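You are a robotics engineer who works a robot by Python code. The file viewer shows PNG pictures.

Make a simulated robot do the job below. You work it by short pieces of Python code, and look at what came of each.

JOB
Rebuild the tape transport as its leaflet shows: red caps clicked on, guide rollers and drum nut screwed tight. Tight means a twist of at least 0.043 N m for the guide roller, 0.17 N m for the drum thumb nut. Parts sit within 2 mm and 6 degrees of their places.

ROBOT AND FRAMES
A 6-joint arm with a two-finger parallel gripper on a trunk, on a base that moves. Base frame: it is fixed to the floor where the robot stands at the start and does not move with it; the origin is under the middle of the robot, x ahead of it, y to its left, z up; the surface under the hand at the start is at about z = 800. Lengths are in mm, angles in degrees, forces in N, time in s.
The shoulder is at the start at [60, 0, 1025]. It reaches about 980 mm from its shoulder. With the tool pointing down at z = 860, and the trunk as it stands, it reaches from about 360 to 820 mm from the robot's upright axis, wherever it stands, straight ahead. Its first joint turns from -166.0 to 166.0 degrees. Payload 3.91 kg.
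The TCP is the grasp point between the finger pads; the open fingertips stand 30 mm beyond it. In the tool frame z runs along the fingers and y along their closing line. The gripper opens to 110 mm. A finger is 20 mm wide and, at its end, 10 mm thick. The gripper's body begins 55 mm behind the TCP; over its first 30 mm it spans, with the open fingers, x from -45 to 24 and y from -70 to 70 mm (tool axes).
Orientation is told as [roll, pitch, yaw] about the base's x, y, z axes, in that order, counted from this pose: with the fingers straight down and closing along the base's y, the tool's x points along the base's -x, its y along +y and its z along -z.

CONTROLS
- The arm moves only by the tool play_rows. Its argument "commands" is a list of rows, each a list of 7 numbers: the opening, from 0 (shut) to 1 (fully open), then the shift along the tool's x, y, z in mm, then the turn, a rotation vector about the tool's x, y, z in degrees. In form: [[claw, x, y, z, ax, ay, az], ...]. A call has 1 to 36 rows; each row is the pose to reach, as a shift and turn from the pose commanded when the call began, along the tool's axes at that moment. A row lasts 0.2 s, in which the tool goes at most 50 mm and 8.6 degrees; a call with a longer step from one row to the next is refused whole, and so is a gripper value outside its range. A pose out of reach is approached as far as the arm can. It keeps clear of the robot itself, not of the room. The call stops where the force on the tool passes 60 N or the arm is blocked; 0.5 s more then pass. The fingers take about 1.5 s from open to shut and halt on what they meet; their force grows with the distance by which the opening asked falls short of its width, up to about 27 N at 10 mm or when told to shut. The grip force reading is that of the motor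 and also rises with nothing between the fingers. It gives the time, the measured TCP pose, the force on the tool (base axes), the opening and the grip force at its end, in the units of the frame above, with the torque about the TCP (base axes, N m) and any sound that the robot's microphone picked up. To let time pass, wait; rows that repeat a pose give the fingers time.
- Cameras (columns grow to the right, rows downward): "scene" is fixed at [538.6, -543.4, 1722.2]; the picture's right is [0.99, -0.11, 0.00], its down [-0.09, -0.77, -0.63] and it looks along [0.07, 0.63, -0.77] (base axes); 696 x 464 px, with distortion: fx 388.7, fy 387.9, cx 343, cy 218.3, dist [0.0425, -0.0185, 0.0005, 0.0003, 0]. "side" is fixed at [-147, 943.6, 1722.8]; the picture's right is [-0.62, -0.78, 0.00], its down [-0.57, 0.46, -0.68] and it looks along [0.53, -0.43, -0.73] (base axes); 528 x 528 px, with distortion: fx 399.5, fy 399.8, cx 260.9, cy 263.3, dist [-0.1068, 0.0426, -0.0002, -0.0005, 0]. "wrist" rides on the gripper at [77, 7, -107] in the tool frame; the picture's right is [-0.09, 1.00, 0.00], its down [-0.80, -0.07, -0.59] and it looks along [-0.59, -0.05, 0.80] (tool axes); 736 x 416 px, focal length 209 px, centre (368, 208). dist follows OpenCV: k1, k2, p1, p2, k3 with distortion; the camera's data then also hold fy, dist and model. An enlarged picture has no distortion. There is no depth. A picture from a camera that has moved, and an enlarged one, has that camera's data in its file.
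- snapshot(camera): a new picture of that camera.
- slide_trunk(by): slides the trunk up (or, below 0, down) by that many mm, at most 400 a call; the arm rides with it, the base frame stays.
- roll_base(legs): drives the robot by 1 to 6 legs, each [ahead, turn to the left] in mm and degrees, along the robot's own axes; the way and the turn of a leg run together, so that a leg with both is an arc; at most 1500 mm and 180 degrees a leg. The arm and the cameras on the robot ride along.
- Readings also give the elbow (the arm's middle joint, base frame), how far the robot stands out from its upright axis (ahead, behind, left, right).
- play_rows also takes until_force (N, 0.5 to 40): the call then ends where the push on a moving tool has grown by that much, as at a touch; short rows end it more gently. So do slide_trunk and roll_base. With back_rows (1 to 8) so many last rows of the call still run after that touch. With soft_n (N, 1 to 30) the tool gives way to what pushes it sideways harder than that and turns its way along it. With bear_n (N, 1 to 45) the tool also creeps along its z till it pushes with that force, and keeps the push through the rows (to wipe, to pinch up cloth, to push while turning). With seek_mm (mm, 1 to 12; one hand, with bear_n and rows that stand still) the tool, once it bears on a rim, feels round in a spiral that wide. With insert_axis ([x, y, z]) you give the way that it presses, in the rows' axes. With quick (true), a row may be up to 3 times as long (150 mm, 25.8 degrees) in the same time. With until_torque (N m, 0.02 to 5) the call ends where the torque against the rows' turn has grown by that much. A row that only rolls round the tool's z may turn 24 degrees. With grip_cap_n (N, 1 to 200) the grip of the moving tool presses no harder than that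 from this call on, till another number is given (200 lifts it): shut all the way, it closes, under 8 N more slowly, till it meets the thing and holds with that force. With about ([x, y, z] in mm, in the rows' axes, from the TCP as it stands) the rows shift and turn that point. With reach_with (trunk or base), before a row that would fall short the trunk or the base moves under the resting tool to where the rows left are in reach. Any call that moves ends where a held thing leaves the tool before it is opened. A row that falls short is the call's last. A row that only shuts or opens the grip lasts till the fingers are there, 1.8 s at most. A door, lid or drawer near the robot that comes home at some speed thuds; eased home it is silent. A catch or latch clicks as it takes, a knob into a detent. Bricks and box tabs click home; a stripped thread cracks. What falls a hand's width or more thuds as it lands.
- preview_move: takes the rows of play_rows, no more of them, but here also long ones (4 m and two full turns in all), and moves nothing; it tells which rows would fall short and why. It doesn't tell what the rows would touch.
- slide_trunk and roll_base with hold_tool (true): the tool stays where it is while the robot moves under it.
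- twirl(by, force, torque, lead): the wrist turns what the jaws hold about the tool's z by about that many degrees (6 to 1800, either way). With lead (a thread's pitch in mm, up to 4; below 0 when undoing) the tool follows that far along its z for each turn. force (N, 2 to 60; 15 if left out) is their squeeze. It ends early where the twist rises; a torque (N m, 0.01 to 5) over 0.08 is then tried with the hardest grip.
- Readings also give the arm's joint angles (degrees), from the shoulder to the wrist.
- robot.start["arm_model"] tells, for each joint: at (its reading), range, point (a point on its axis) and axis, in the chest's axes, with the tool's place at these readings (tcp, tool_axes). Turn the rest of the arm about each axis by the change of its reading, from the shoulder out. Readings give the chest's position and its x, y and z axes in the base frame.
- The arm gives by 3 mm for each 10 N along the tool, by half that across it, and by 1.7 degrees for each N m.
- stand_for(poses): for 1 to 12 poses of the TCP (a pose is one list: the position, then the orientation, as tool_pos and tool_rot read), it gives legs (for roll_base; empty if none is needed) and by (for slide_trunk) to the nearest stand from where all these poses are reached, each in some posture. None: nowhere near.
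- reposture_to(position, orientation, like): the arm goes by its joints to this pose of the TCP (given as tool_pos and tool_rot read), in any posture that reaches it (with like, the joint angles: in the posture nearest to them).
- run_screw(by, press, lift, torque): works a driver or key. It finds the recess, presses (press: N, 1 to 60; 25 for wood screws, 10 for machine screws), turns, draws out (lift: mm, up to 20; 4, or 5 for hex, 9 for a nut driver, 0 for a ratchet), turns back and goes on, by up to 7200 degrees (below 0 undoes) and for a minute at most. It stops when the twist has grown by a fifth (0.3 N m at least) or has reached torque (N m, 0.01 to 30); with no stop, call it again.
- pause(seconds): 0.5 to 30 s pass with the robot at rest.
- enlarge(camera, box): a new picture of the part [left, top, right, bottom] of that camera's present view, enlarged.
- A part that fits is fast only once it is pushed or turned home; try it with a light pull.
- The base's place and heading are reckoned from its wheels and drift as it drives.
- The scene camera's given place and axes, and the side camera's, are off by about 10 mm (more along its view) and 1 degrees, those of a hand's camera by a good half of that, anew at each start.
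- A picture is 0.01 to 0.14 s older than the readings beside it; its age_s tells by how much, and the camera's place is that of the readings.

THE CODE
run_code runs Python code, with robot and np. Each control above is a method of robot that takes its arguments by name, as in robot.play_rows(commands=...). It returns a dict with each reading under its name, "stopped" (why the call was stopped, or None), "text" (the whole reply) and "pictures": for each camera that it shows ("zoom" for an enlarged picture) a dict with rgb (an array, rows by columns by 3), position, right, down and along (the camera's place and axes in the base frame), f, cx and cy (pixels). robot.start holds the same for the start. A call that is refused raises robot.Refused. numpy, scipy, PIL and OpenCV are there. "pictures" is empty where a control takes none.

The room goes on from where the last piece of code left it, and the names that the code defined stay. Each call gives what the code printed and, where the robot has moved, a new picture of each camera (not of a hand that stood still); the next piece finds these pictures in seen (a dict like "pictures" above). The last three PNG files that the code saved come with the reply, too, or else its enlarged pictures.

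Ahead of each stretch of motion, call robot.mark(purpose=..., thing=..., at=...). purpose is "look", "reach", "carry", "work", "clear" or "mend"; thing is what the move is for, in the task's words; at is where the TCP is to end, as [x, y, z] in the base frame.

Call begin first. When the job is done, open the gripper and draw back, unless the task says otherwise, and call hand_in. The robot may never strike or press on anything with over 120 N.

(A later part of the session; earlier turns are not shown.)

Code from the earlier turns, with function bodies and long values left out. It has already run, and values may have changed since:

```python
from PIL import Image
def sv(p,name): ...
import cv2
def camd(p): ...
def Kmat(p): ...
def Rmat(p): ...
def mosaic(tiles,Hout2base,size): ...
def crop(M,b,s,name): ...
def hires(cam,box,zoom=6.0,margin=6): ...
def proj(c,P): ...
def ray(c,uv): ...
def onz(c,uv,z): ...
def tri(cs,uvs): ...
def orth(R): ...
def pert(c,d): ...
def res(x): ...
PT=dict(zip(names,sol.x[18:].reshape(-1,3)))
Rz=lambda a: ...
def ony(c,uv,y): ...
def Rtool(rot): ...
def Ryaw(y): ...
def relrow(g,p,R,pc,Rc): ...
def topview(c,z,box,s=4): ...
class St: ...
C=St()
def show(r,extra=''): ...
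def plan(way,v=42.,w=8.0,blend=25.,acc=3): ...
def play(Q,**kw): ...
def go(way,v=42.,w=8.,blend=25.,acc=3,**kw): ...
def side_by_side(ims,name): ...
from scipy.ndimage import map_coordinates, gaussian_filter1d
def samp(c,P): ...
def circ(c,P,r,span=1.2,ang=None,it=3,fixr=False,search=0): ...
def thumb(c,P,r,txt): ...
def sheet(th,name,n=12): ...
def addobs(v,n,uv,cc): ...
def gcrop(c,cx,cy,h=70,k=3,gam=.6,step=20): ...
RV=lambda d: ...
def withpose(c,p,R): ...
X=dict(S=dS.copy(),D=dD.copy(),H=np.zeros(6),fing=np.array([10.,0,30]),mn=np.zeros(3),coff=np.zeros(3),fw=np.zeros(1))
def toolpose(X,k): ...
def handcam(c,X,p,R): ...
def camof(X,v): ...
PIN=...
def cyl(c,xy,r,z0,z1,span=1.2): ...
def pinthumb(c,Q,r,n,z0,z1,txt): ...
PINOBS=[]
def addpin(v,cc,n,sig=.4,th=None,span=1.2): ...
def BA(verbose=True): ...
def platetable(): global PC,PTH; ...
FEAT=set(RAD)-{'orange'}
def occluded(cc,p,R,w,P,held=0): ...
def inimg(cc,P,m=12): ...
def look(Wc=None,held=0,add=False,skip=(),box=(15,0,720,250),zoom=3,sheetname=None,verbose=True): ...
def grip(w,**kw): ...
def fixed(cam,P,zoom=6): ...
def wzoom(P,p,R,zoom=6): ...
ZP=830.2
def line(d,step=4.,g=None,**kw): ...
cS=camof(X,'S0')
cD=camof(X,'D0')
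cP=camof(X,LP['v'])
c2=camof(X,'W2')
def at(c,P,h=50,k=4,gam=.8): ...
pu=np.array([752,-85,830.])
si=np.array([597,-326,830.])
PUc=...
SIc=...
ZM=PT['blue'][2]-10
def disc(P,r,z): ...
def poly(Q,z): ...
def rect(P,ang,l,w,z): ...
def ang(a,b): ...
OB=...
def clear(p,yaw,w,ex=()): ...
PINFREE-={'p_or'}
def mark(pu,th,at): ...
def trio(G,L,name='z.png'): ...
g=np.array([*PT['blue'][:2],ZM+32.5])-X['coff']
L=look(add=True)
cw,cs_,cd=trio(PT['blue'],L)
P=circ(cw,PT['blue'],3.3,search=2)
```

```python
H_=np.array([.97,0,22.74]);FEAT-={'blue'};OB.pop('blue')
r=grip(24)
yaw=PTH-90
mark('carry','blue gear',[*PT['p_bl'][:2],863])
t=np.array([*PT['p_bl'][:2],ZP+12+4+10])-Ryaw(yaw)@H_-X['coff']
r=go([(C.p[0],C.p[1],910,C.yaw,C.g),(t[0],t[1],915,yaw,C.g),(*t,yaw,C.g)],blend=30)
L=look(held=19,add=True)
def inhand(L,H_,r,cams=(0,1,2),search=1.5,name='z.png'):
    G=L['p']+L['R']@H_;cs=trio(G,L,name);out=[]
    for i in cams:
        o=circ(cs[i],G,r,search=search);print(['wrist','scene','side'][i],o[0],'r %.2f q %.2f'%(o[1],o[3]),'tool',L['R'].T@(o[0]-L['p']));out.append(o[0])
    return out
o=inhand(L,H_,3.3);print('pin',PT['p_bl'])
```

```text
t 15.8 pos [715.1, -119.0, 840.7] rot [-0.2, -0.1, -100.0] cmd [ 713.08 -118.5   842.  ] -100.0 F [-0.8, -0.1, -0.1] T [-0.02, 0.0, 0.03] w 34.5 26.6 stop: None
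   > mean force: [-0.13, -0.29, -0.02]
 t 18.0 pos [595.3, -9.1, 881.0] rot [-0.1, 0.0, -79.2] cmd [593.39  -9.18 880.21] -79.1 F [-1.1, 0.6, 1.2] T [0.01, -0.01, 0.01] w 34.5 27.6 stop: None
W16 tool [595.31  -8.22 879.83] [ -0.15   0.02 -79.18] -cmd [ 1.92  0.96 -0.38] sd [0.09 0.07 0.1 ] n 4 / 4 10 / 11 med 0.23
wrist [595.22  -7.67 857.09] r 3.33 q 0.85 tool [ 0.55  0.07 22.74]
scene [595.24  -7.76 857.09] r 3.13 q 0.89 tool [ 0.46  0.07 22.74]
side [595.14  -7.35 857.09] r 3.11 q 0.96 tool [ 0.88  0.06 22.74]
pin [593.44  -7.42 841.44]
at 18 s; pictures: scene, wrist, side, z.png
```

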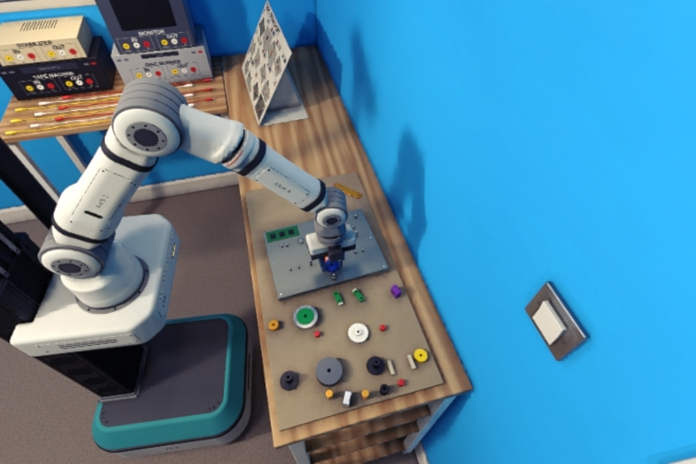

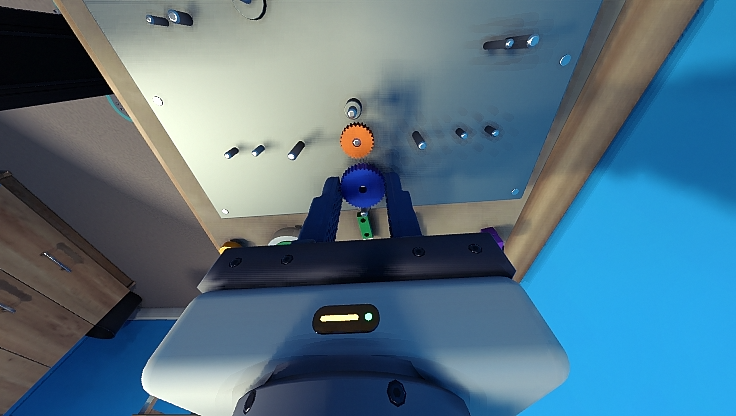

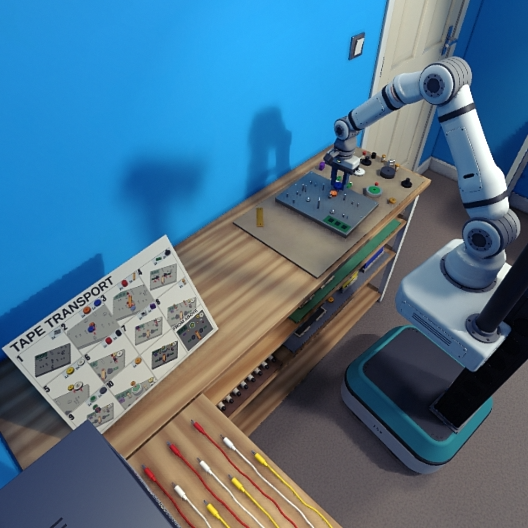

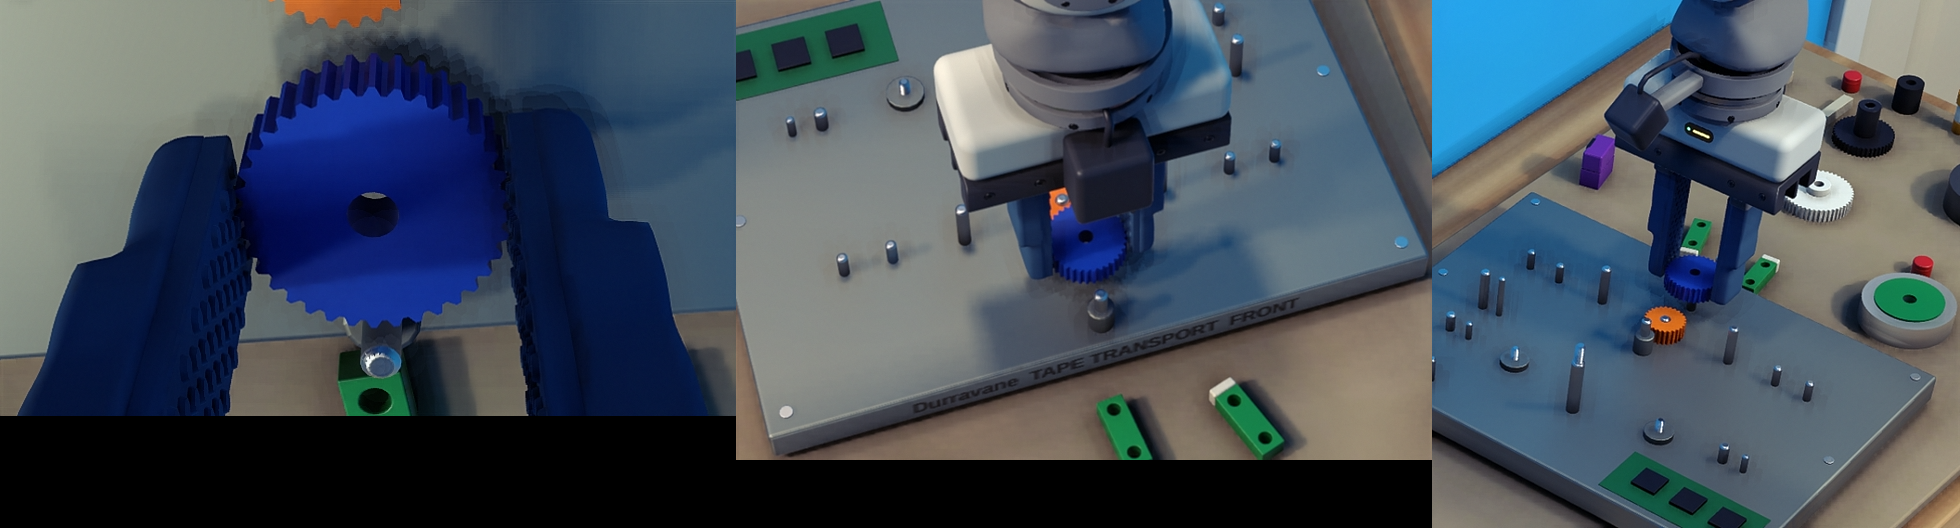

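```python
H_=np.array([.6,.07,22.74])
r=line([-1.7,.2,-3.5])
L=look(held=19)
o=inhand(L,H_,3.3);print('pin',PT['p_bl'])
```

```text
t 18.5 pos [592.2, -8.0, 875.7] rot [-0.2, 0.0, -79.2] cmd [591.69  -8.98 876.71] -79.1 F [-0.6, 0.3, 0.3] T [0.02, 0.03, 0.0] w 34.5 27.1 stop: None
W17 tool [592.49  -7.95 876.45] [ -0.19   0.02 -79.22] -cmd [ 0.8   1.03 -0.25] sd [0.08 0.06 0.1 ] n 4 / 4 11 / 11 med 0.21
wrist [592.39  -7.42 853.71] r 3.32 q 0.85 tool [ 0.53  0.08 22.74]
scene [592.71  -7.17 853.71] r 3.10 q 0.99 tool [ 0.72  0.43 22.74]
side [592.98  -7.68 853.71] r 3.08 q 0.85 tool [ 0.17  0.6  22.74]
pin [593.44  -7.42 841.44]
at 19 s; pictures: scene, wrist, side, z.png
```

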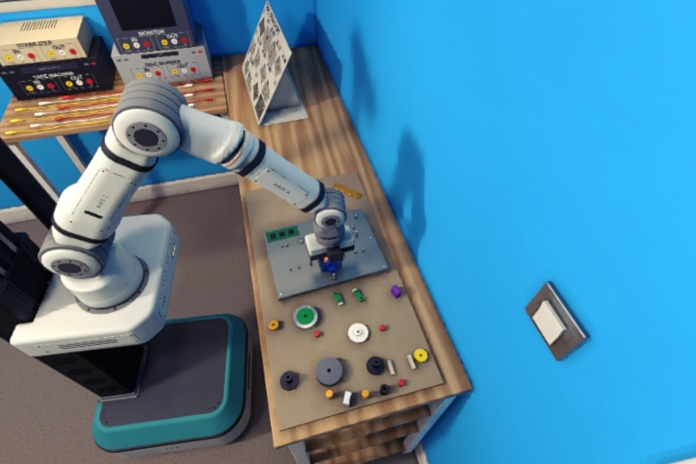

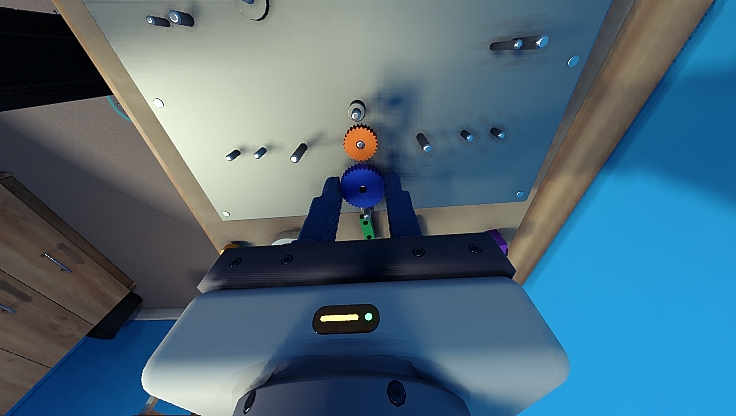

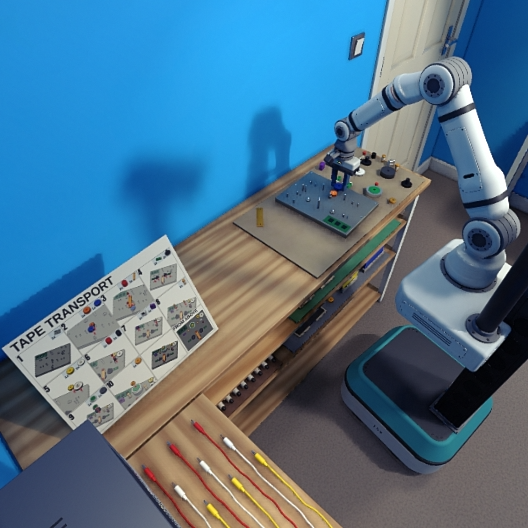

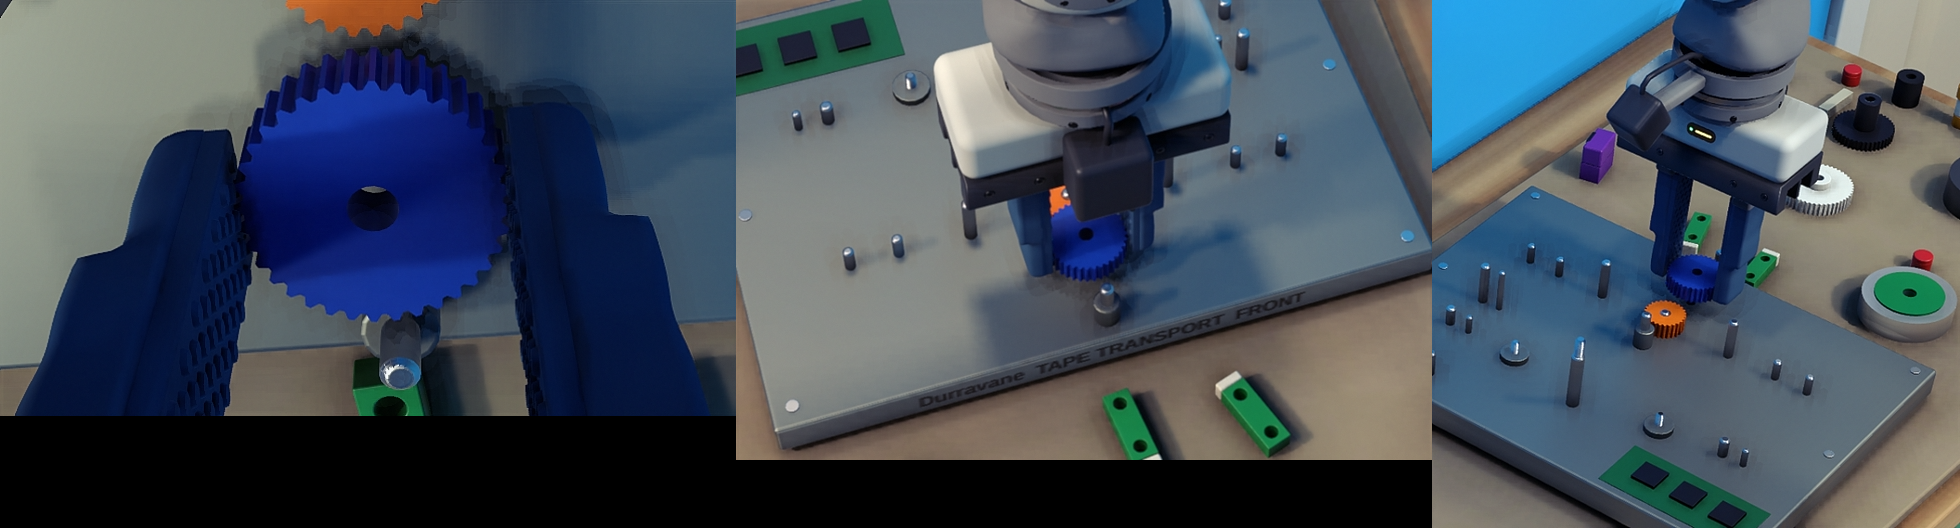

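```python
for i in range(2):
    L=look(held=19)
    o=inhand(L,H_,3.3)
    cs_=fixed('scene',o[0]);print('rivets',[(circ(cs_,PT[n],2.9)[0]-PT[n]).round(2) for n in('R1','R3','R4')], [(circ(camof(X,'S0'),PT[n],2.9)[0]-PT[n]).round(2) for n in('R1','R3','R4')])
print(robot.snapshot(camera='wrist')['text'])
```

```text
W18 tool [592.5   -7.95 876.45] [ -0.19   0.02 -79.22] -cmd [ 0.8   1.03 -0.25] sd [0.08 0.06 0.1 ] n 4 / 4 11 / 11 med 0.26
wrist [592.4   -7.41 853.71] r 3.33 q 0.85 tool [ 0.54  0.08 22.74]
scene [592.67  -7.18 853.71] r 3.12 q 0.96 tool [ 0.71  0.38 22.74]
side [593.    -7.72 853.71] r 3.08 q 0.89 tool [ 0.12  0.61 22.74]
rivets [array([ 0.03, -0.17,  0.  ]), array([-0.08, -0.05,  0.  ]), array([-0.08,  0.05,  0.  ])] [array([0.03, 0.01, 0.  ]), array([-0.03,  0.02,  0.  ]), array([-0.08, -0.14,  0.  ])]
W19 tool [592.49  -7.95 876.44] [ -0.18   0.01 -79.22] -cmd [ 0.8   1.04 -0.26] sd [0.08 0.07 0.11] n 4 / 4 11 / 11 med 0.25
wrist [592.39  -7.41 853.7 ] r 3.33 q 0.85 tool [ 0.54  0.07 22.74]
scene [592.68  -7.17 853.7 ] r 3.10 q 1.00 tool [ 0.72  0.4  22.74]
side [593.02  -7.72 853.7 ] r 3.07 q 0.86 tool [ 0.12  0.64 22.74]
rivets [array([ 0.03, -0.18,  0.  ]), array([-0.09, -0.06,  0.  ]), array([-0.13,  0.03,  0.  ])] [array([0.03, 0.01, 0.  ]), array([-0.03,  0.02,  0.  ]), array([-0.08, -0.14,  0.  ])]
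taken
at 19 s; pictures: z.png
```

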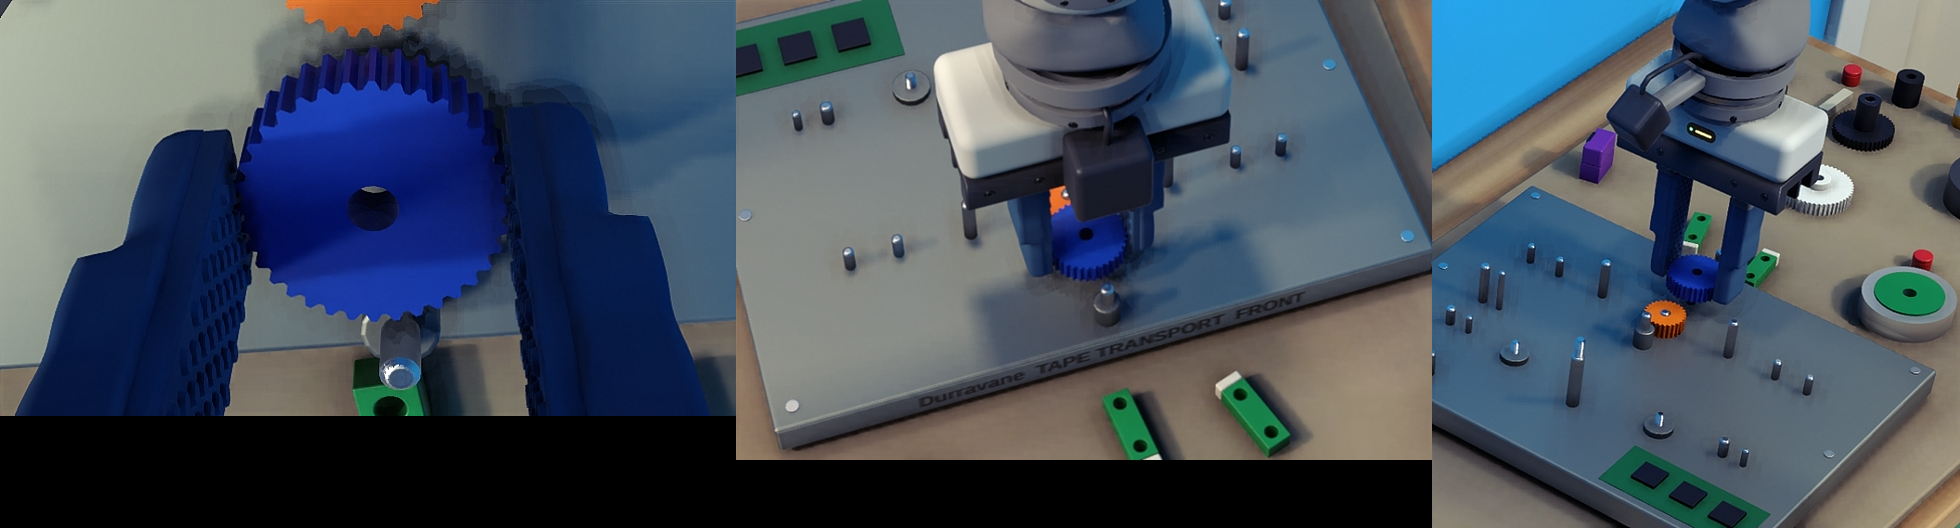

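```python
def insert(dxy,dz,first=1.0,step=4.,**kw):
    a=C.p+[dxy[0],dxy[1],-first];n=max(1,int(np.ceil((dz-first)/step)))
    Q=np.array([[*(a+[0,0,-(dz-first)*i/n]),C.yaw,C.g] for i in range(n+1)])
    r=play(Q,**kw);show(r);return r
r=insert((.8,0),13.7,until_force=8)
L=look(held=19);print(L['p']+L['R']@H_);_=trio(L['p']+L['R']@H_,L)
```

```text
t 19.8 pos [593.5, -8.2, 864.1] rot [-0.2, 0.0, -79.2] cmd [592.49  -8.98 863.01] -79.1 F [-0.1, 1.6, 1.0] T [0.0, 0.02, -0.02] w 34.5 26.8 stop: None
W20 tool [593.42  -8.43 863.38] [ -0.18   0.02 -79.21] -cmd [0.93 0.55 0.37] sd [0.07 0.04 0.09] n 4 / 4 10 / 11 med 0.22
[593.31  -7.83 840.64]
at 20 s; pictures: scene, wrist, side, z.png
```

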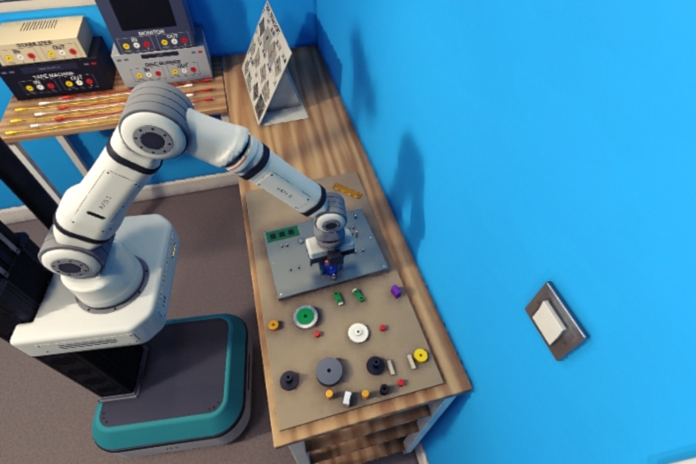

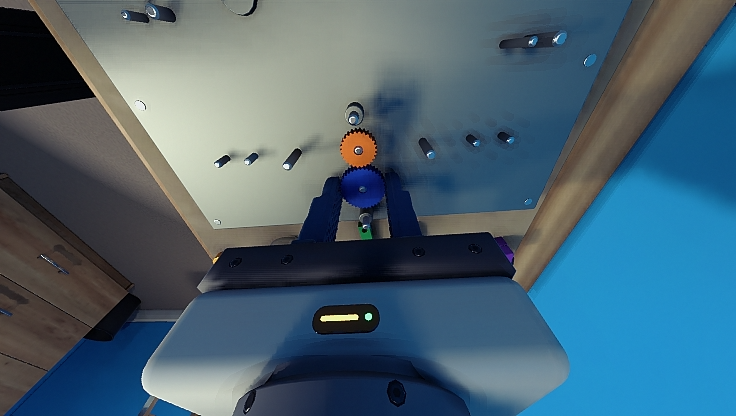

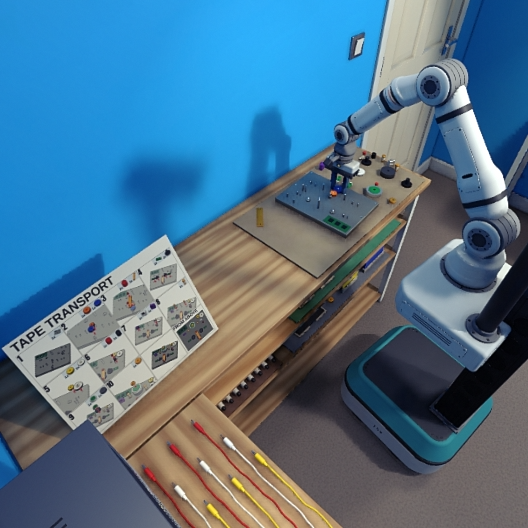

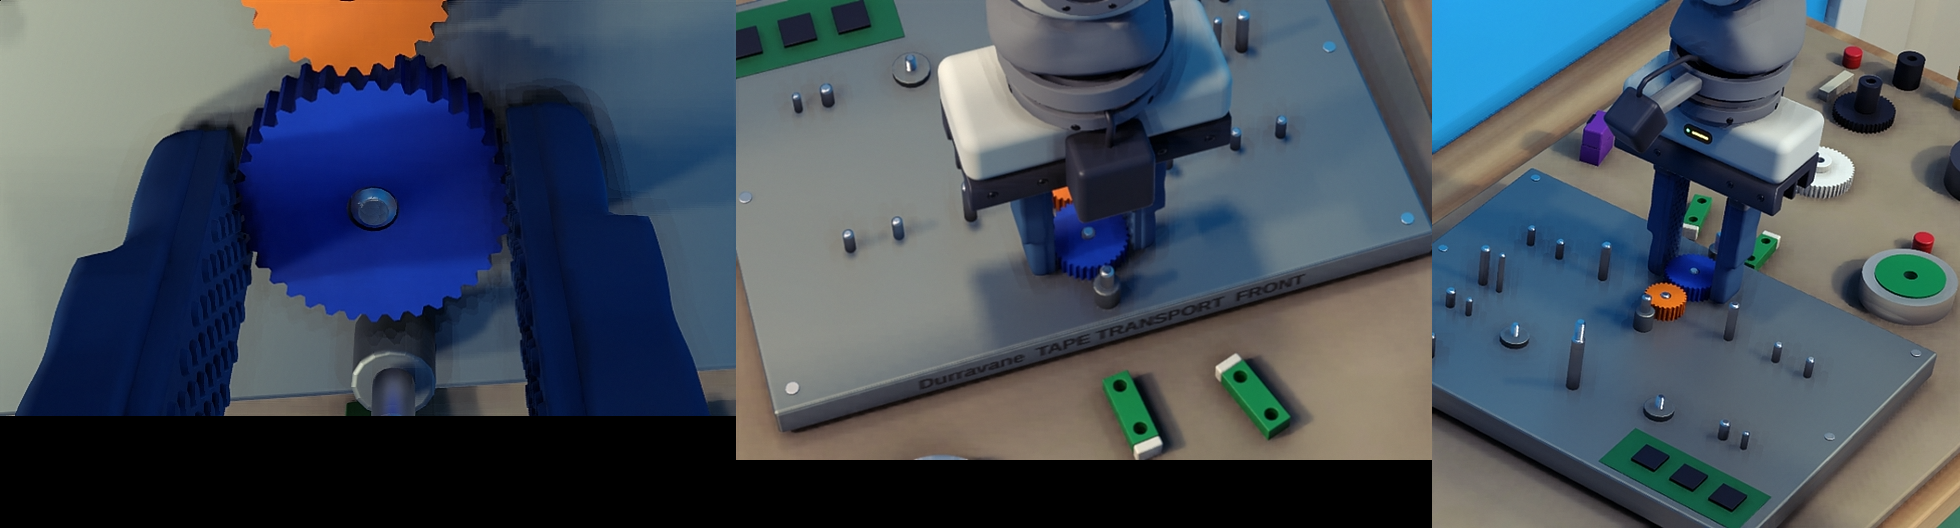

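```python
sd=BA(False);print(X['H'],X['coff']);ZM=PT['yellow'][2]-10;print(ZM,PT['sh1'],PT['sh2'],np.linalg.norm(PT['sh1']-PT['sh2']),np.linalg.norm((PT['p_b1']-PT['p_b2'])[:2]),ang(PT['sh1'],PT['sh2']))
cS=camof(X,'S0');cD=camof(X,'D0');c0_=camof(X,'W0')
mid=(PT['sh1']+PT['sh2'])/2;a=ang(PT['sh1'],PT['sh2']);ex=Rz(a)@[1,0,0];ey=Rz(a)@[0,1,0]
def rectv(c,P,a,lx,ly,s=8):
    xs=np.arange(-lx,lx,1/s)+.5/s;ys=np.arange(ly,-ly,-1/s)-.5/s
    t=samp(c,np.array(P)+xs[None,:,None]*(Rz(a)@[1,0,0])+ys[:,None,None]*(Rz(a)@[0,1,0])).clip(0,255).astype(np.uint8)
    for x in range(-(lx//5)*5,lx,5):
        for y in range(-(ly//5)*5,ly,5): cv2.drawMarker(t,(int((x+lx)*s),int((ly-y)*s)),(255,0,255) if x==0 or y==0 else (0,255,255),cv2.MARKER_CROSS,3)
    return t
Image.fromarray(np.vstack([rectv(c,mid,a,60,18,10) for c in(cS,cD,c0_)])).save('f.png')
def plan(way,v=42.,w=8.0,blend=25.,acc=3):
    Q=np.array([[*C.p,C.yaw,C.g]]+[list(q) for q in way],float)
    sc=np.array([1/v,1/v,1/v,1/w,1/14.])
    def L_(a,b):
        d=(b-a)*sc;return max(np.linalg.norm(d[:3]),abs(d[3]),abs(d[4])*.7,1e-6)
    pts=[Q[0]]
    for i in range(1,len(Q)-1):
        la=np.linalg.norm(Q[i,:3]-Q[i-1,:3]);lb=np.linalg.norm(Q[i+1,:3]-Q[i,:3])
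        fa=min(.5,blend/max(la,1e-6));fb=min(.5,blend/max(lb,1e-6))
        a=Q[i]+(Q[i-1]-Q[i])*fa;b=Q[i]+(Q[i+1]-Q[i])*fb
        for t in np.linspace(0,1,12): pts.append((1-t)**2*a+2*t*(1-t)*Q[i]+t*t*b)
    pts.append(Q[-1]);pts=np.array(pts)
    s=np.r_[0,np.cumsum([L_(pts[i],pts[i+1]) for i in range(len(pts)-1)])]
    up=[.2,.5,.8];dn=[.03,.1,.25,.45,.65,.85];n=2
    while True:
        vel=np.array([min(up[k] if k<len(up) else 1,dn[n-1-k] if n-1-k<len(dn) else 1) for k in range(n)])
        if vel.sum()>=s[-1]: break
        n+=1
    ss=np.cumsum(vel)/vel.sum()*s[-1]
    return np.array([np.interp(ss,s,pts[:,j]) for j in range(5)]).T
```

```text
[  7.07   4.48 -10.76   0.07   0.58  -0.22] [ 0.64  0.57 -0.93]
808.41919635042 [643.55 316.31 812.11] [709.01 266.74 812.1 ] 82.1152375558858 82.42478962623508 -37.132078060732965
at 20 s; pictures: f.png
```

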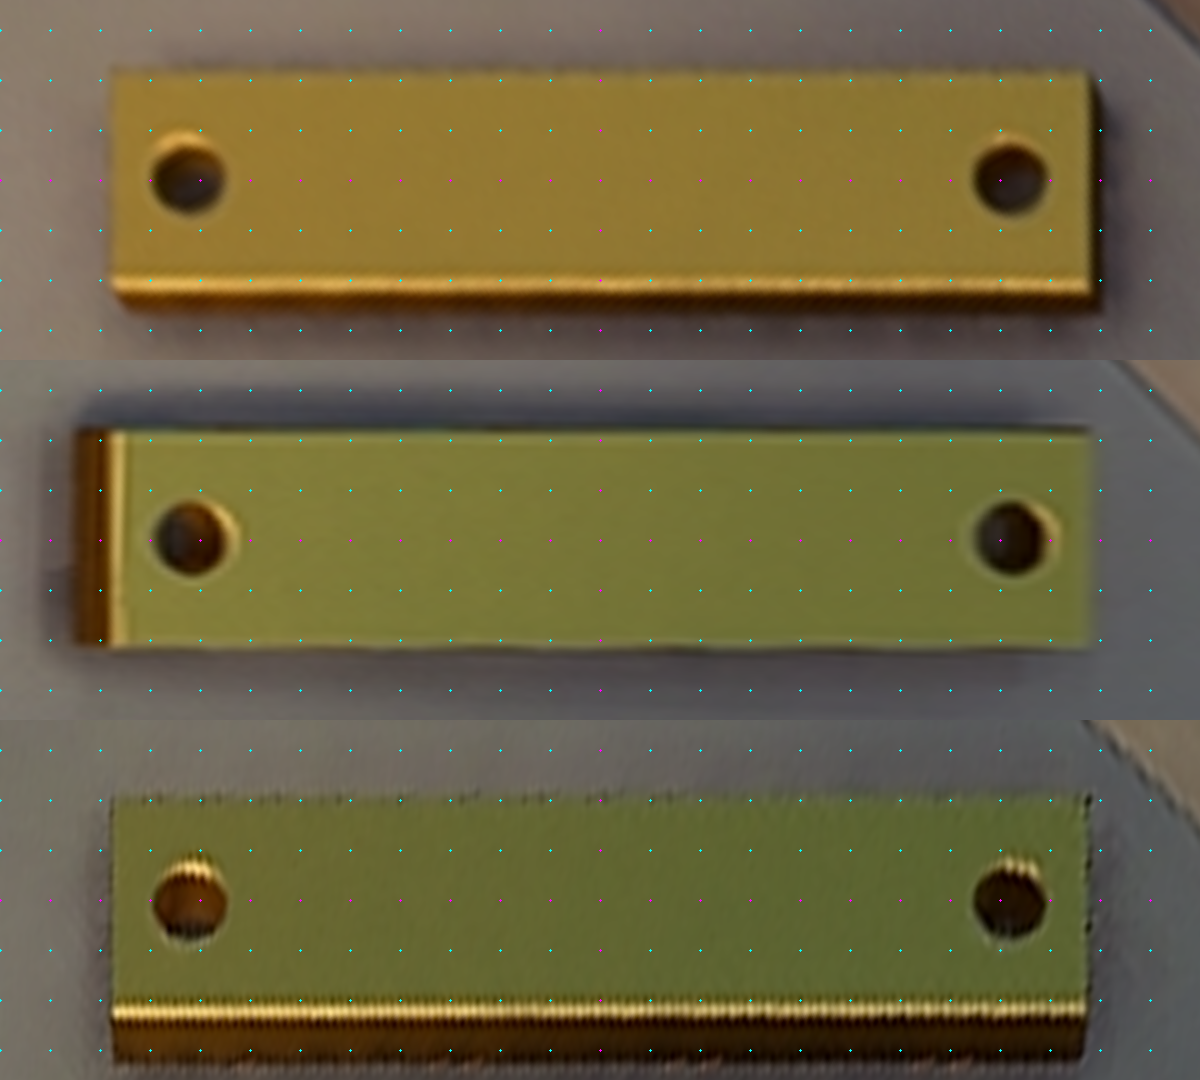

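```python
sd=BA();platetable()
print([(o[0],o[1],round(o[6],2),round(o[7])) for o in PINOBS if o[1] in('p_b1','p_b2')])
```

```text
rms 0.43304303216386886
S [14.42 -8.68 -6.18 -0.21 -0.44 -0.42] +- [1.27 1.1  1.32 0.07 0.07 0.07]
D [-5.82  0.4  -0.85  0.47  0.33  0.1 ] +- [1.8  1.83 1.66 0.05 0.04 0.07]
H [  7.07   4.48 -10.76   0.07   0.58  -0.22] +- [0.27 0.2  0.44 0.05 0.07 0.07]
fing [ 9.85  0.76 30.01] +- [0.08 0.11 0.3 ]
mn [0.94 0.81 0.83] +- [0.37 0.38 0.39]
coff [ 0.64  0.57 -0.93] +- [0.36 0.36 0.37]
fw [-0.04] +- [0.47]
('T', 0) [ 0.46  0.45 -0.15 -0.02  0.01  0.07] +- [0.41 0.4  0.4  0.06 0.06 0.04]
('T', 1) [ 0.35  0.7   0.92 -0.06  0.05  0.01] +- [0.31 0.31 0.34 0.07 0.06 0.04]
('T', 2) [ 0.1  -0.88 -0.3   0.05 -0.14 -0.07] +- [0.31 0.3  0.35 0.08 0.06 0.04]
('T', 3) [-0.64 -0.37 -0.34  0.07 -0.07 -0.08] +- [0.31 0.31 0.34 0.07 0.06 0.04]
('T', 4) [-0.36  0.45  0.44  0.01 -0.07 -0.04] +- [0.33 0.34 0.34 0.08 0.06 0.05]
('T', 5) [-0.66  0.24  0.3   0.02 -0.03 -0.02] +- [0.31 0.3  0.34 0.08 0.06 0.04]
('T', 6) [-0.02  0.72 -1.11  0.    0.03  0.01] +- [0.32 0.32 0.32 0.07 0.06 0.04]
S0 med 0.41 []
D0 med 0.4 []
W0 med 0.34 []
W2 med 0.08 []
W10 med 0.06 []
W12 med 0.04 []
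W13 med 0.26 []
W15 med 0.03 []
W16 med 0.12 []
S0 pins med 0.03 []
D0 pins med 0.05 []
W0 pins med 0.03 []
W13 pins med 0.04 []
W15 pins med 0.02 []
W16 pins med 0.05 []
plate [579.97  61.11 831.21] 10.960764286542643
R1 [-140.08  -99.98    0.03]; R2 [-140.13   -0.03   -0.01]; R3 [ 140.1  -100.03    0.04]; R4 [140.13   0.03   0.01]; p_drum [ 0.14 58.09 45.93]; p_gL [-51.93  45.47   9.98]; p_gR [52.33 45.79  9.91]; p_yel [82.27 90.16 13.82]; p_wh [120.35  78.11  14.24]; p_e1 [-106.94   40.04    9.97]; p_e2 [-92.91  40.04  10.84]; p_a1 [88.25 43.09  9.63]; p_a2 [102.32  43.11   9.84]; p_cap [87.77 12.01 26.31]; p_pinch [100.27  12.04  25.69]; p_b1 [  0.08 -15.48  21.69]; p_or [  0.08 -38.46  10.38]; p_bl [  0.15 -69.89  10.33]; p_b2 [  0.1  -97.91  21.33]; p_rL [-45.9  -39.94  24.87]; p_rR [ 46.11 -39.98  24.62]; p_kL1 [-100.93  -39.97   11.37]; p_kL2 [-78.9  -39.93  11.53]; p_kR2 [ 79.2  -40.08  11.03]; p_kR1 [101.23 -40.05  11.04]; 
[('S0', 'p_b1', np.float64(0.08), 14), ('S0', 'p_b2', np.float64(0.13), 13), ('D0', 'p_b1', np.float64(-0.25), 8), ('D0', 'p_b2', np.float64(-0.31), 8), ('W0', 'p_b2', np.float64(-0.38), 6), ('W13', 'p_b1', np.float64(0.1), 17), ('W15', 'p_b2', np.float64(-0.02), 134), ('W16', 'p_b1', np.float64(-0.42), 35)]
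at 20 s; pictures: none, as the robot has not moved
```

```python
PINOBS[:]=[o for o in PINOBS if not(o[0]=='W16' and o[1]=='p_b1')]
sd=BA(False)
DES=dict(p_b1=(0,-16),p_b2=(0,-98),p_or=(0,-38.5),p_bl=(0,-70),p_rL=(-46,-40),p_rR=(46,-40),p_kL1=(-101,-40),p_kL2=(-79,-40),p_kR2=(79,-40),p_kR1=(101,-40),p_e1=(-107,40),p_e2=(-93,40),p_a1=(88,43),p_a2=(102,43),p_cap=(87.6,12),p_pinch=(100,12),p_yel=(82,90),p_wh=(120,78),p_drum=(0,58),p_gL=(-52,46),p_gR=(52,46))
def snap():
    global PTH,PC
    ns=[n for n in DES if n[:3]!='p_g']
    a=np.array([complex(*DES[n]) for n in ns]);b=np.array([complex(*PT[n][:2]) for n in ns])
    co=np.linalg.lstsq(np.c_[a,np.ones(len(a))],b,rcond=None)[0]
    print('scale',abs(co[0]),'ang',np.degrees(np.angle(co[0])),'res',np.abs(co[0]*a+co[1]-b).round(2))
    PTH=np.degrees(np.angle(co[0]));PC=np.array([co[1].real,co[1].imag,ZP])
    for n in DES:
        z=co[0]*complex(*DES[n])+co[1];PT[n]=np.array([z.real,z.imag,PT[n][2]])
ZP=830.5;snap()
PINFREE-={'p_bl'};OB['blue']=disc(PT['p_bl'],18,ZP+10)
mark('clear','blue gear',[C.p[0],C.p[1],900])
r=grip(43)
mid=(PT['sh1']+PT['sh2'])/2;ya=ang(PT['sh1'],PT['sh2'])
g=np.array([*mid[:2],ZM+30+4])-X['coff']
mark('reach','brass bridge',g-[0,0,3])
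r=go([(C.p[0],C.p[1],935,C.yaw,43),(g[0],g[1],925,ya,32),(*g,ya,32)],blend=35)
L=look(add=True,sheetname='th.png')
cw=wzoom(mid,L['p'],L['R'],3);sv(cw,'z.png')
for n in('sh1','sh2'):
    o=circ(L['cam'],PT[n],3.5,search=2);print(o,L['R'].T@(o[0]-L['p']))
```

```text
scale 1.0007465188188116 ang 10.940745308351119 res [0.05 0.12 0.06 0.11 0.07 0.08 0.02 0.05 0.1  0.05 0.09 0.08 0.02 0.09 0.06 0.03 0.05 0.07 0.04]
 t 20.6 pos [593.6, -8.2, 863.7] rot [-0.2, 0.0, -79.2] cmd [592.49  -8.98 863.01] -79.1 F [0.0, -0.3, -0.3] T [0.0, 0.02, 0.0] w 43.5 0.0 stop: None
   > mean force: [0.15, 0.39, 0.89]
 t 24.3 pos [675.8, 290.4, 843.1] rot [0.0, -0.2, -37.1] cmd [675.65 290.92 843.35] -37.1 F [-0.2, -0.6, -0.2] T [-0.01, 0.01, 0.0] w 32.3 0.1 stop: None
W21 tool [675.33 292.16 842.32] [  0.03  -0.14 -37.1 ] -cmd [-0.32  1.24 -1.03] sd [0.11 0.12 0.3 ] n 2 / 2 0 / 0 med 0.06
(array([643.56, 316.27, 812.12]), np.float64(3.757999691105516), np.float64(0.019596802216316156), np.float64(1.0)) [39.95  0.04 30.1 ]
(array([709.03, 266.69, 812.1 ]), np.float64(3.612440914376018), np.float64(0.05316930399339869), np.float64(0.9861111111111112)) [-42.17  -0.01  30.32]
at 24 s; pictures: scene, wrist, side, th.png, z.png
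```

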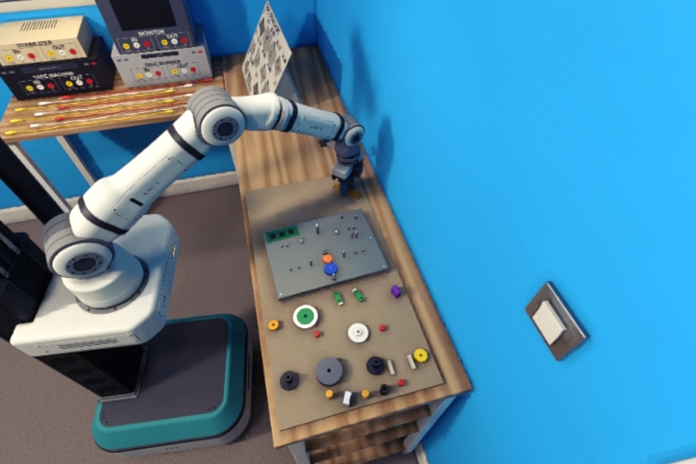

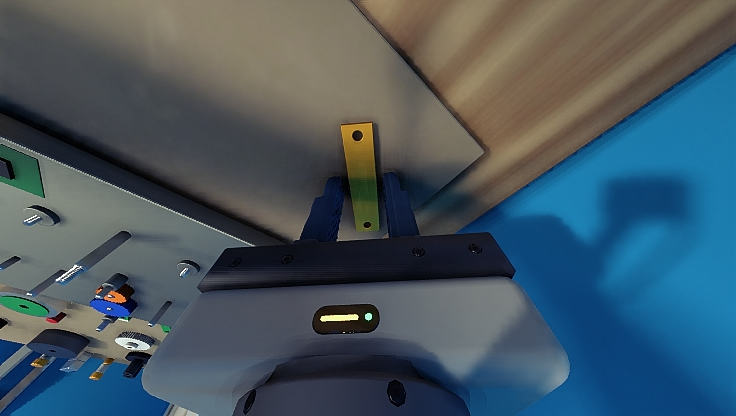

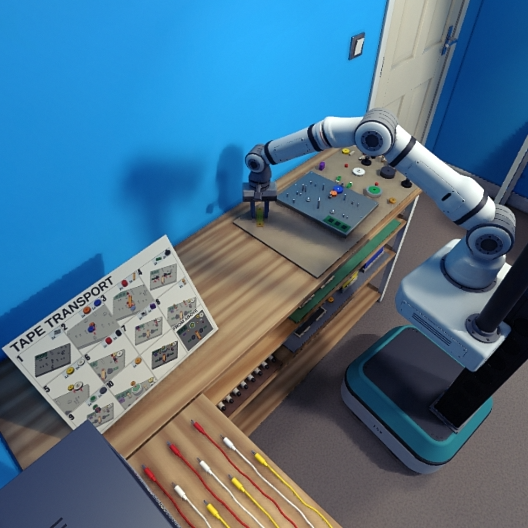

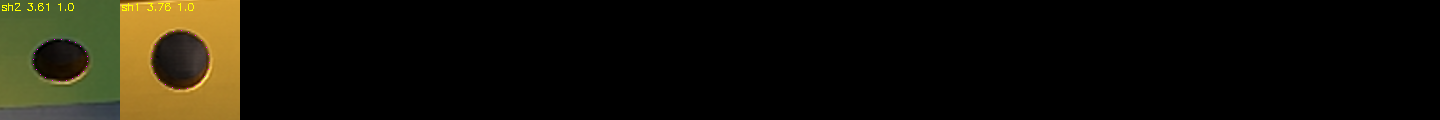

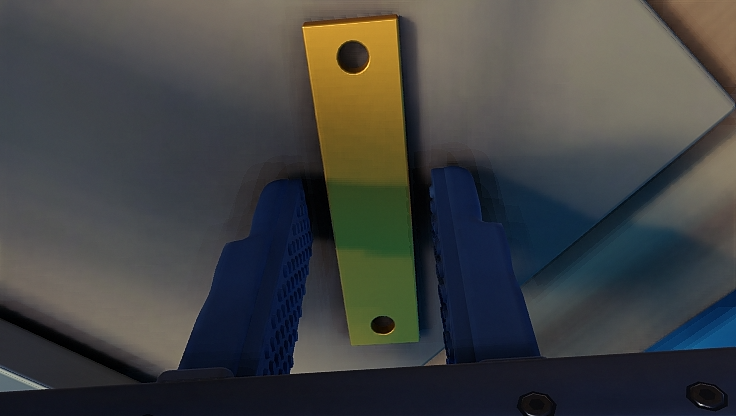

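```python
r=line([.6,-.5,-3.6],until_force=3)
r=grip(10)
L=look()
cw=wzoom(mid,L['p'],L['R'],3);sv(cw,'z.png')
HS=[]
for n in('sh1','sh2'):
    o=circ(L['cam'],PT[n],3.6,search=2);HS.append(L['R'].T@(o[0]-L['p']));print(o,HS[-1])
```

```text
t 24.8 pos [676.6, 291.6, 840.1] rot [0.0, -0.2, -37.1] cmd [676.25 290.42 839.75] -37.1 F [1.1, -0.5, 0.0] T [0.0, -0.01, 0.04] w 32.3 0.1 stop: None
 t 25.6 pos [676.8, 291.6, 840.1] rot [0.1, -0.2, -37.1] cmd [676.25 290.42 839.75] -37.1 F [0.3, 0.4, 1.8] T [0.0, -0.03, -0.02] w 20.8 26.6 stop: None
   > mean force: [0.07, 0.14, 0.62]
W22 tool [676.22 291.74 838.87] [  0.07  -0.1  -37.07] -cmd [-0.03  1.32 -0.88] sd [0.18 0.22 0.78] n 1 / 1 0 / 0 med 0.03
(array([643.56, 316.26, 812.12]), np.float64(3.7665648718237144), np.float64(0.018801526534296564), np.float64(1.0)) [40.88 -0.16 26.68]
(array([709.21, 266.99, 812.1 ]), np.float64(3.6336139774740666), np.float64(0.0434258269060893), np.float64(1.0)) [-41.19   0.11  26.84]
at 26 s; pictures: scene, wrist, side, z.png
```

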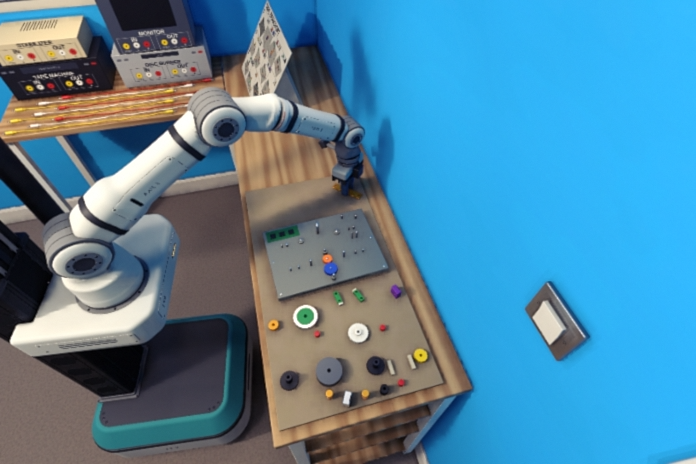

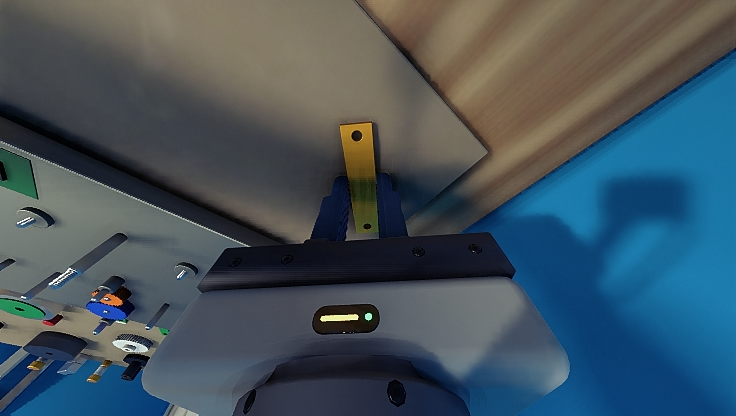

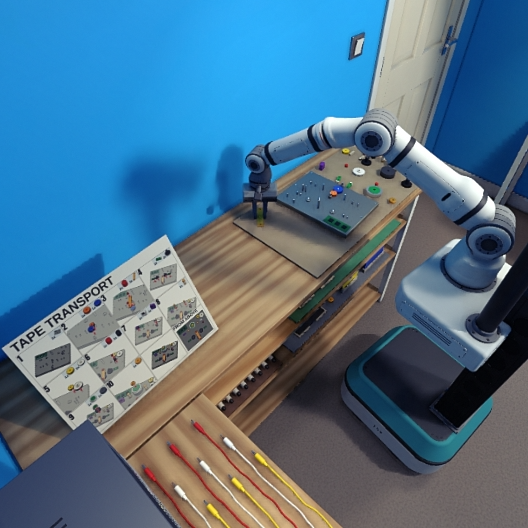

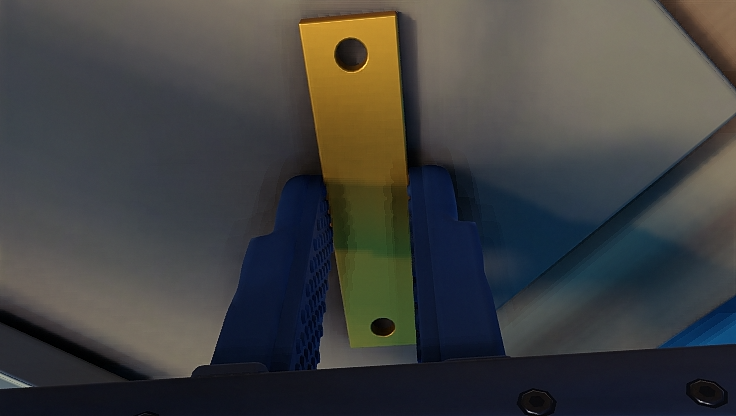

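```python
FEAT-={'sh1','sh2'}
yaw=PTH-90;mp=(PT['p_b1']+PT['p_b2'])/2
mark('carry','brass bridge',[mp[0],mp[1],875])
t=np.array([mp[0],mp[1],ZP+23+3+30.8])-Ryaw(yaw)@[-.15,0,0]-X['coff']
r=go([(C.p[0],C.p[1],935,C.yaw,C.g),(t[0],t[1],930,yaw,C.g),(*t,yaw,C.g)],blend=35)
L=look(held=14,skip=('p_b1','p_b2','bA1','bA2'))
G=L['p']+L['R']@[0,0,26.8]
cw=wzoom(G+[0,10,0],L['p'],L['R'],3);cs_=fixed('scene',G);cd=fixed('side',G);side_by_side([cw['rgb'],cs_['rgb'],cd['rgb']],'z.png')
for h,n in zip(HS,('p_b1','p_b2')):
    for c in(cw,cs_,cd):
        o=circ(c,L['p']+L['R']@h,3.6,search=1.5);print(n,o[0],o[0]-PT[n],round(o[1],2),round(o[3],2),L['R'].T@(o[0]-L['p']))
```

```text
t 29.1 pos [591.6, 6.3, 887.6] rot [-0.1, 0.1, -79.1] cmd [590.28   4.76 888.23] -79.1 F [0.3, -0.6, 0.4] T [-0.01, 0.0, -0.03] w 20.8 26.9 stop: None
W23 tool [590.48   5.69 887.31] [ -0.13   0.04 -79.19] -cmd [ 0.2   0.94 -0.92] sd [0.08 0.08 0.1 ] n 4 / 4 11 / 11 med 0.14
p_b1 [582.58  45.72 860.66] [-0.58  0.26  7.62] 3.74 0.85 [40.79 -0.2  26.68]
p_b1 [580.37  47.83 860.66] [-2.78  2.38  7.62] 3.38 0.64 [43.27 -1.96 26.68]
p_b1 [582.04  46.22 860.66] [-1.12  0.76  7.62] 3.3 0.9 [41.38 -0.63 26.68]
p_b2 [598.16 -34.73 860.44] [-0.57  0.38  7.9 ] 3.66 0.92 [-41.16   0.02  26.84]
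p_b2 [598.16 -34.89 860.44] [-0.58  0.22  7.9 ] 3.49 0.93 [-41.32  -0.02  26.84]
p_b2 [597.1  -36.6  860.44] [-1.63 -1.49  7.9 ] 3.87 0.46 [-42.8   -1.38  26.84]
at 29 s; pictures: scene, wrist, side, z.png
```

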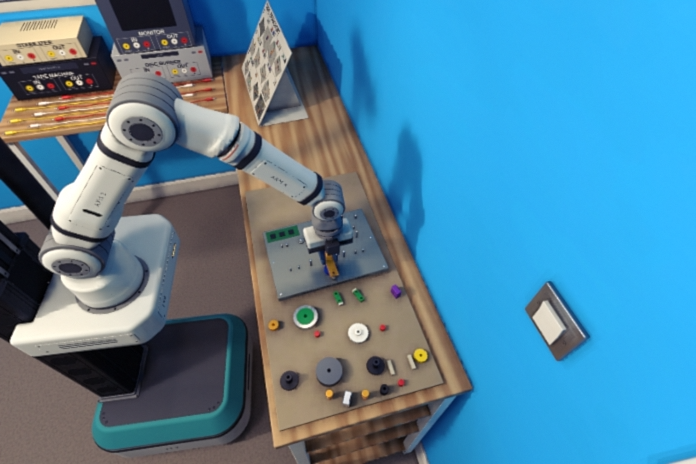

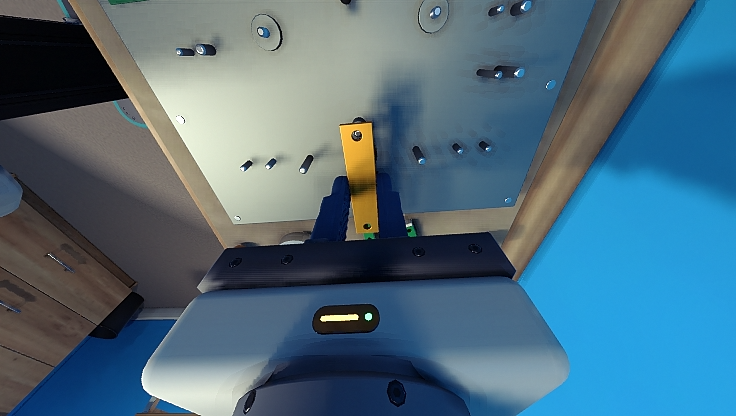

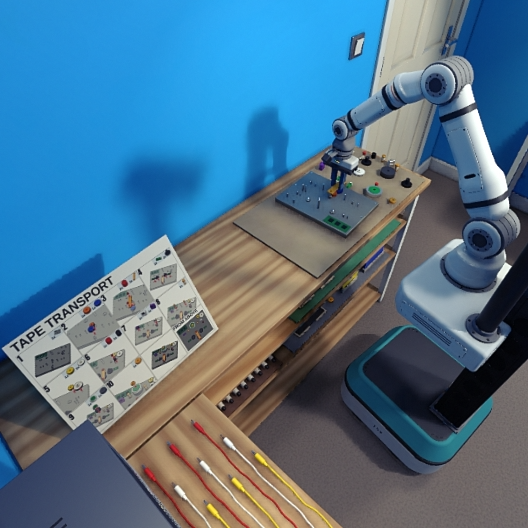

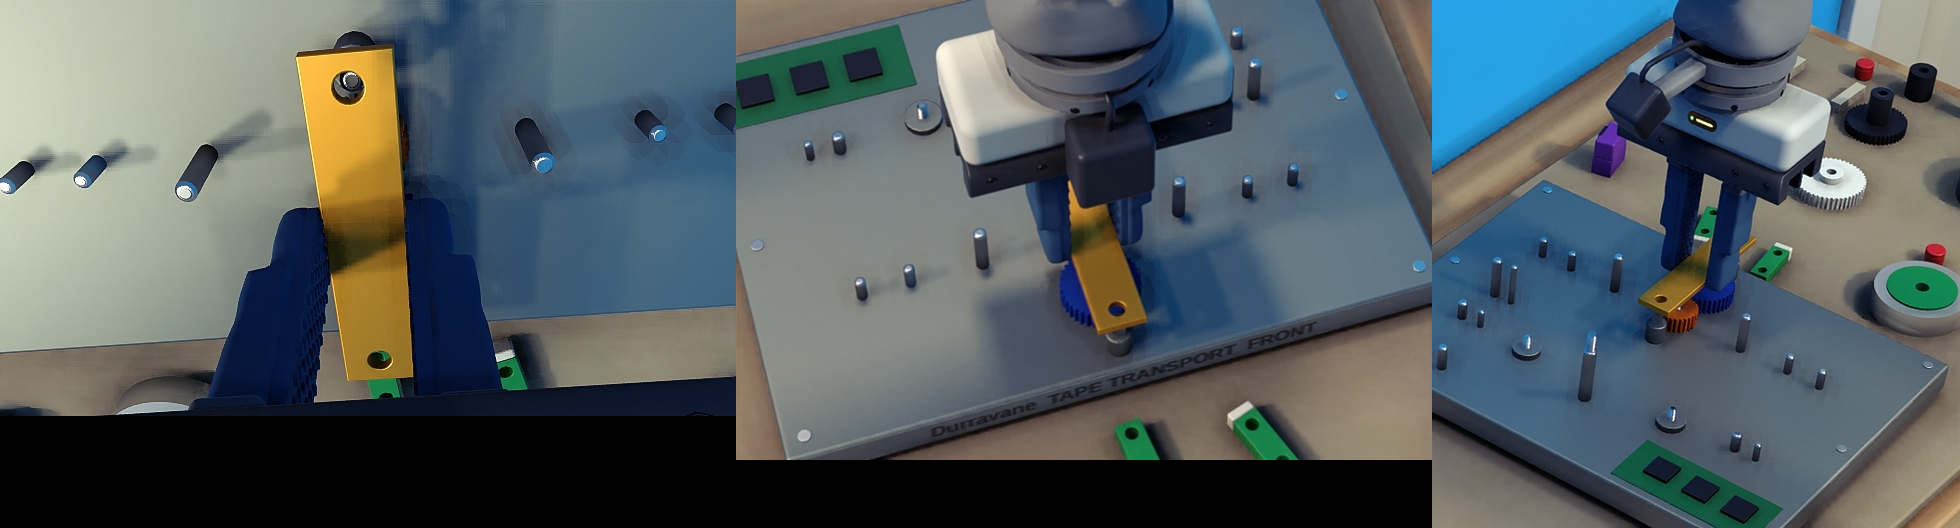

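```python
def height(c,xy,r,z0,z1,a=None,n=36):
    d=c['position']-[xy[0],xy[1],0];a0=np.degrees(np.arctan2(d[1],d[0]))
    a=np.radians(a0+(np.linspace(-180,180,n) if a is None else np.array(a)));zs=np.arange(z0,z1,.05)
    I=samp(c,np.stack([xy[0]+r*np.cos(a)[:,None]+0*zs,xy[1]+r*np.sin(a)[:,None]+0*zs,0*a[:,None]+zs],2))
    g=np.linalg.norm(gaussian_filter1d(np.sqrt(I+8),4,axis=1,order=1,mode='nearest'),axis=2).mean(0)
    return zs[g.argmax()].round(2)
hs=[height(camof(X,v),PT[n],5.9,839,848,a=np.r_[np.linspace(-60,60,12),np.linspace(120,140,3),np.linspace(-140,-120,3)]) for v,n in(('S0','p_b1'),('S0','p_b2'),('D0','p_b1'),('W13','p_b1'),('W16','p_b1'))]
print(hs)
zc=np.median(hs)
r=insert((.45,-.15),856.6-zc+.8,until_force=6)
L=look(held=14,skip=('p_b1','p_b2','bA1','bA2'))
G=L['p']+L['R']@[0,0,26.8];print(G)
cw=wzoom(G+[0,10,0],L['p'],L['R'],3);cs_=fixed('scene',G);cd=fixed('side',G);side_by_side([cw['rgb'],cs_['rgb'],cd['rgb']],'z.png')
```

```text
[np.float64(842.35), np.float64(842.4), np.float64(842.0), np.float64(843.55), np.float64(842.3)]
 t 30.4 pos [593.0, 5.5, 872.2] rot [-0.1, 0.0, -79.1] cmd [590.73   4.61 873.18] -79.1 F [0.9, -0.1, -0.6] T [-0.02, 0.02, 0.02] w 20.8 27.3 stop: None
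W24 tool [590.75   5.47 873.45] [ -0.13   0.   -79.2 ] -cmd [0.02 0.86 0.26] sd [0.08 0.06 0.09] n 4 / 4 9 / 9 med 0.17
[590.68   5.46 846.65]
at 30 s; pictures: scene, wrist, side, z.png
```

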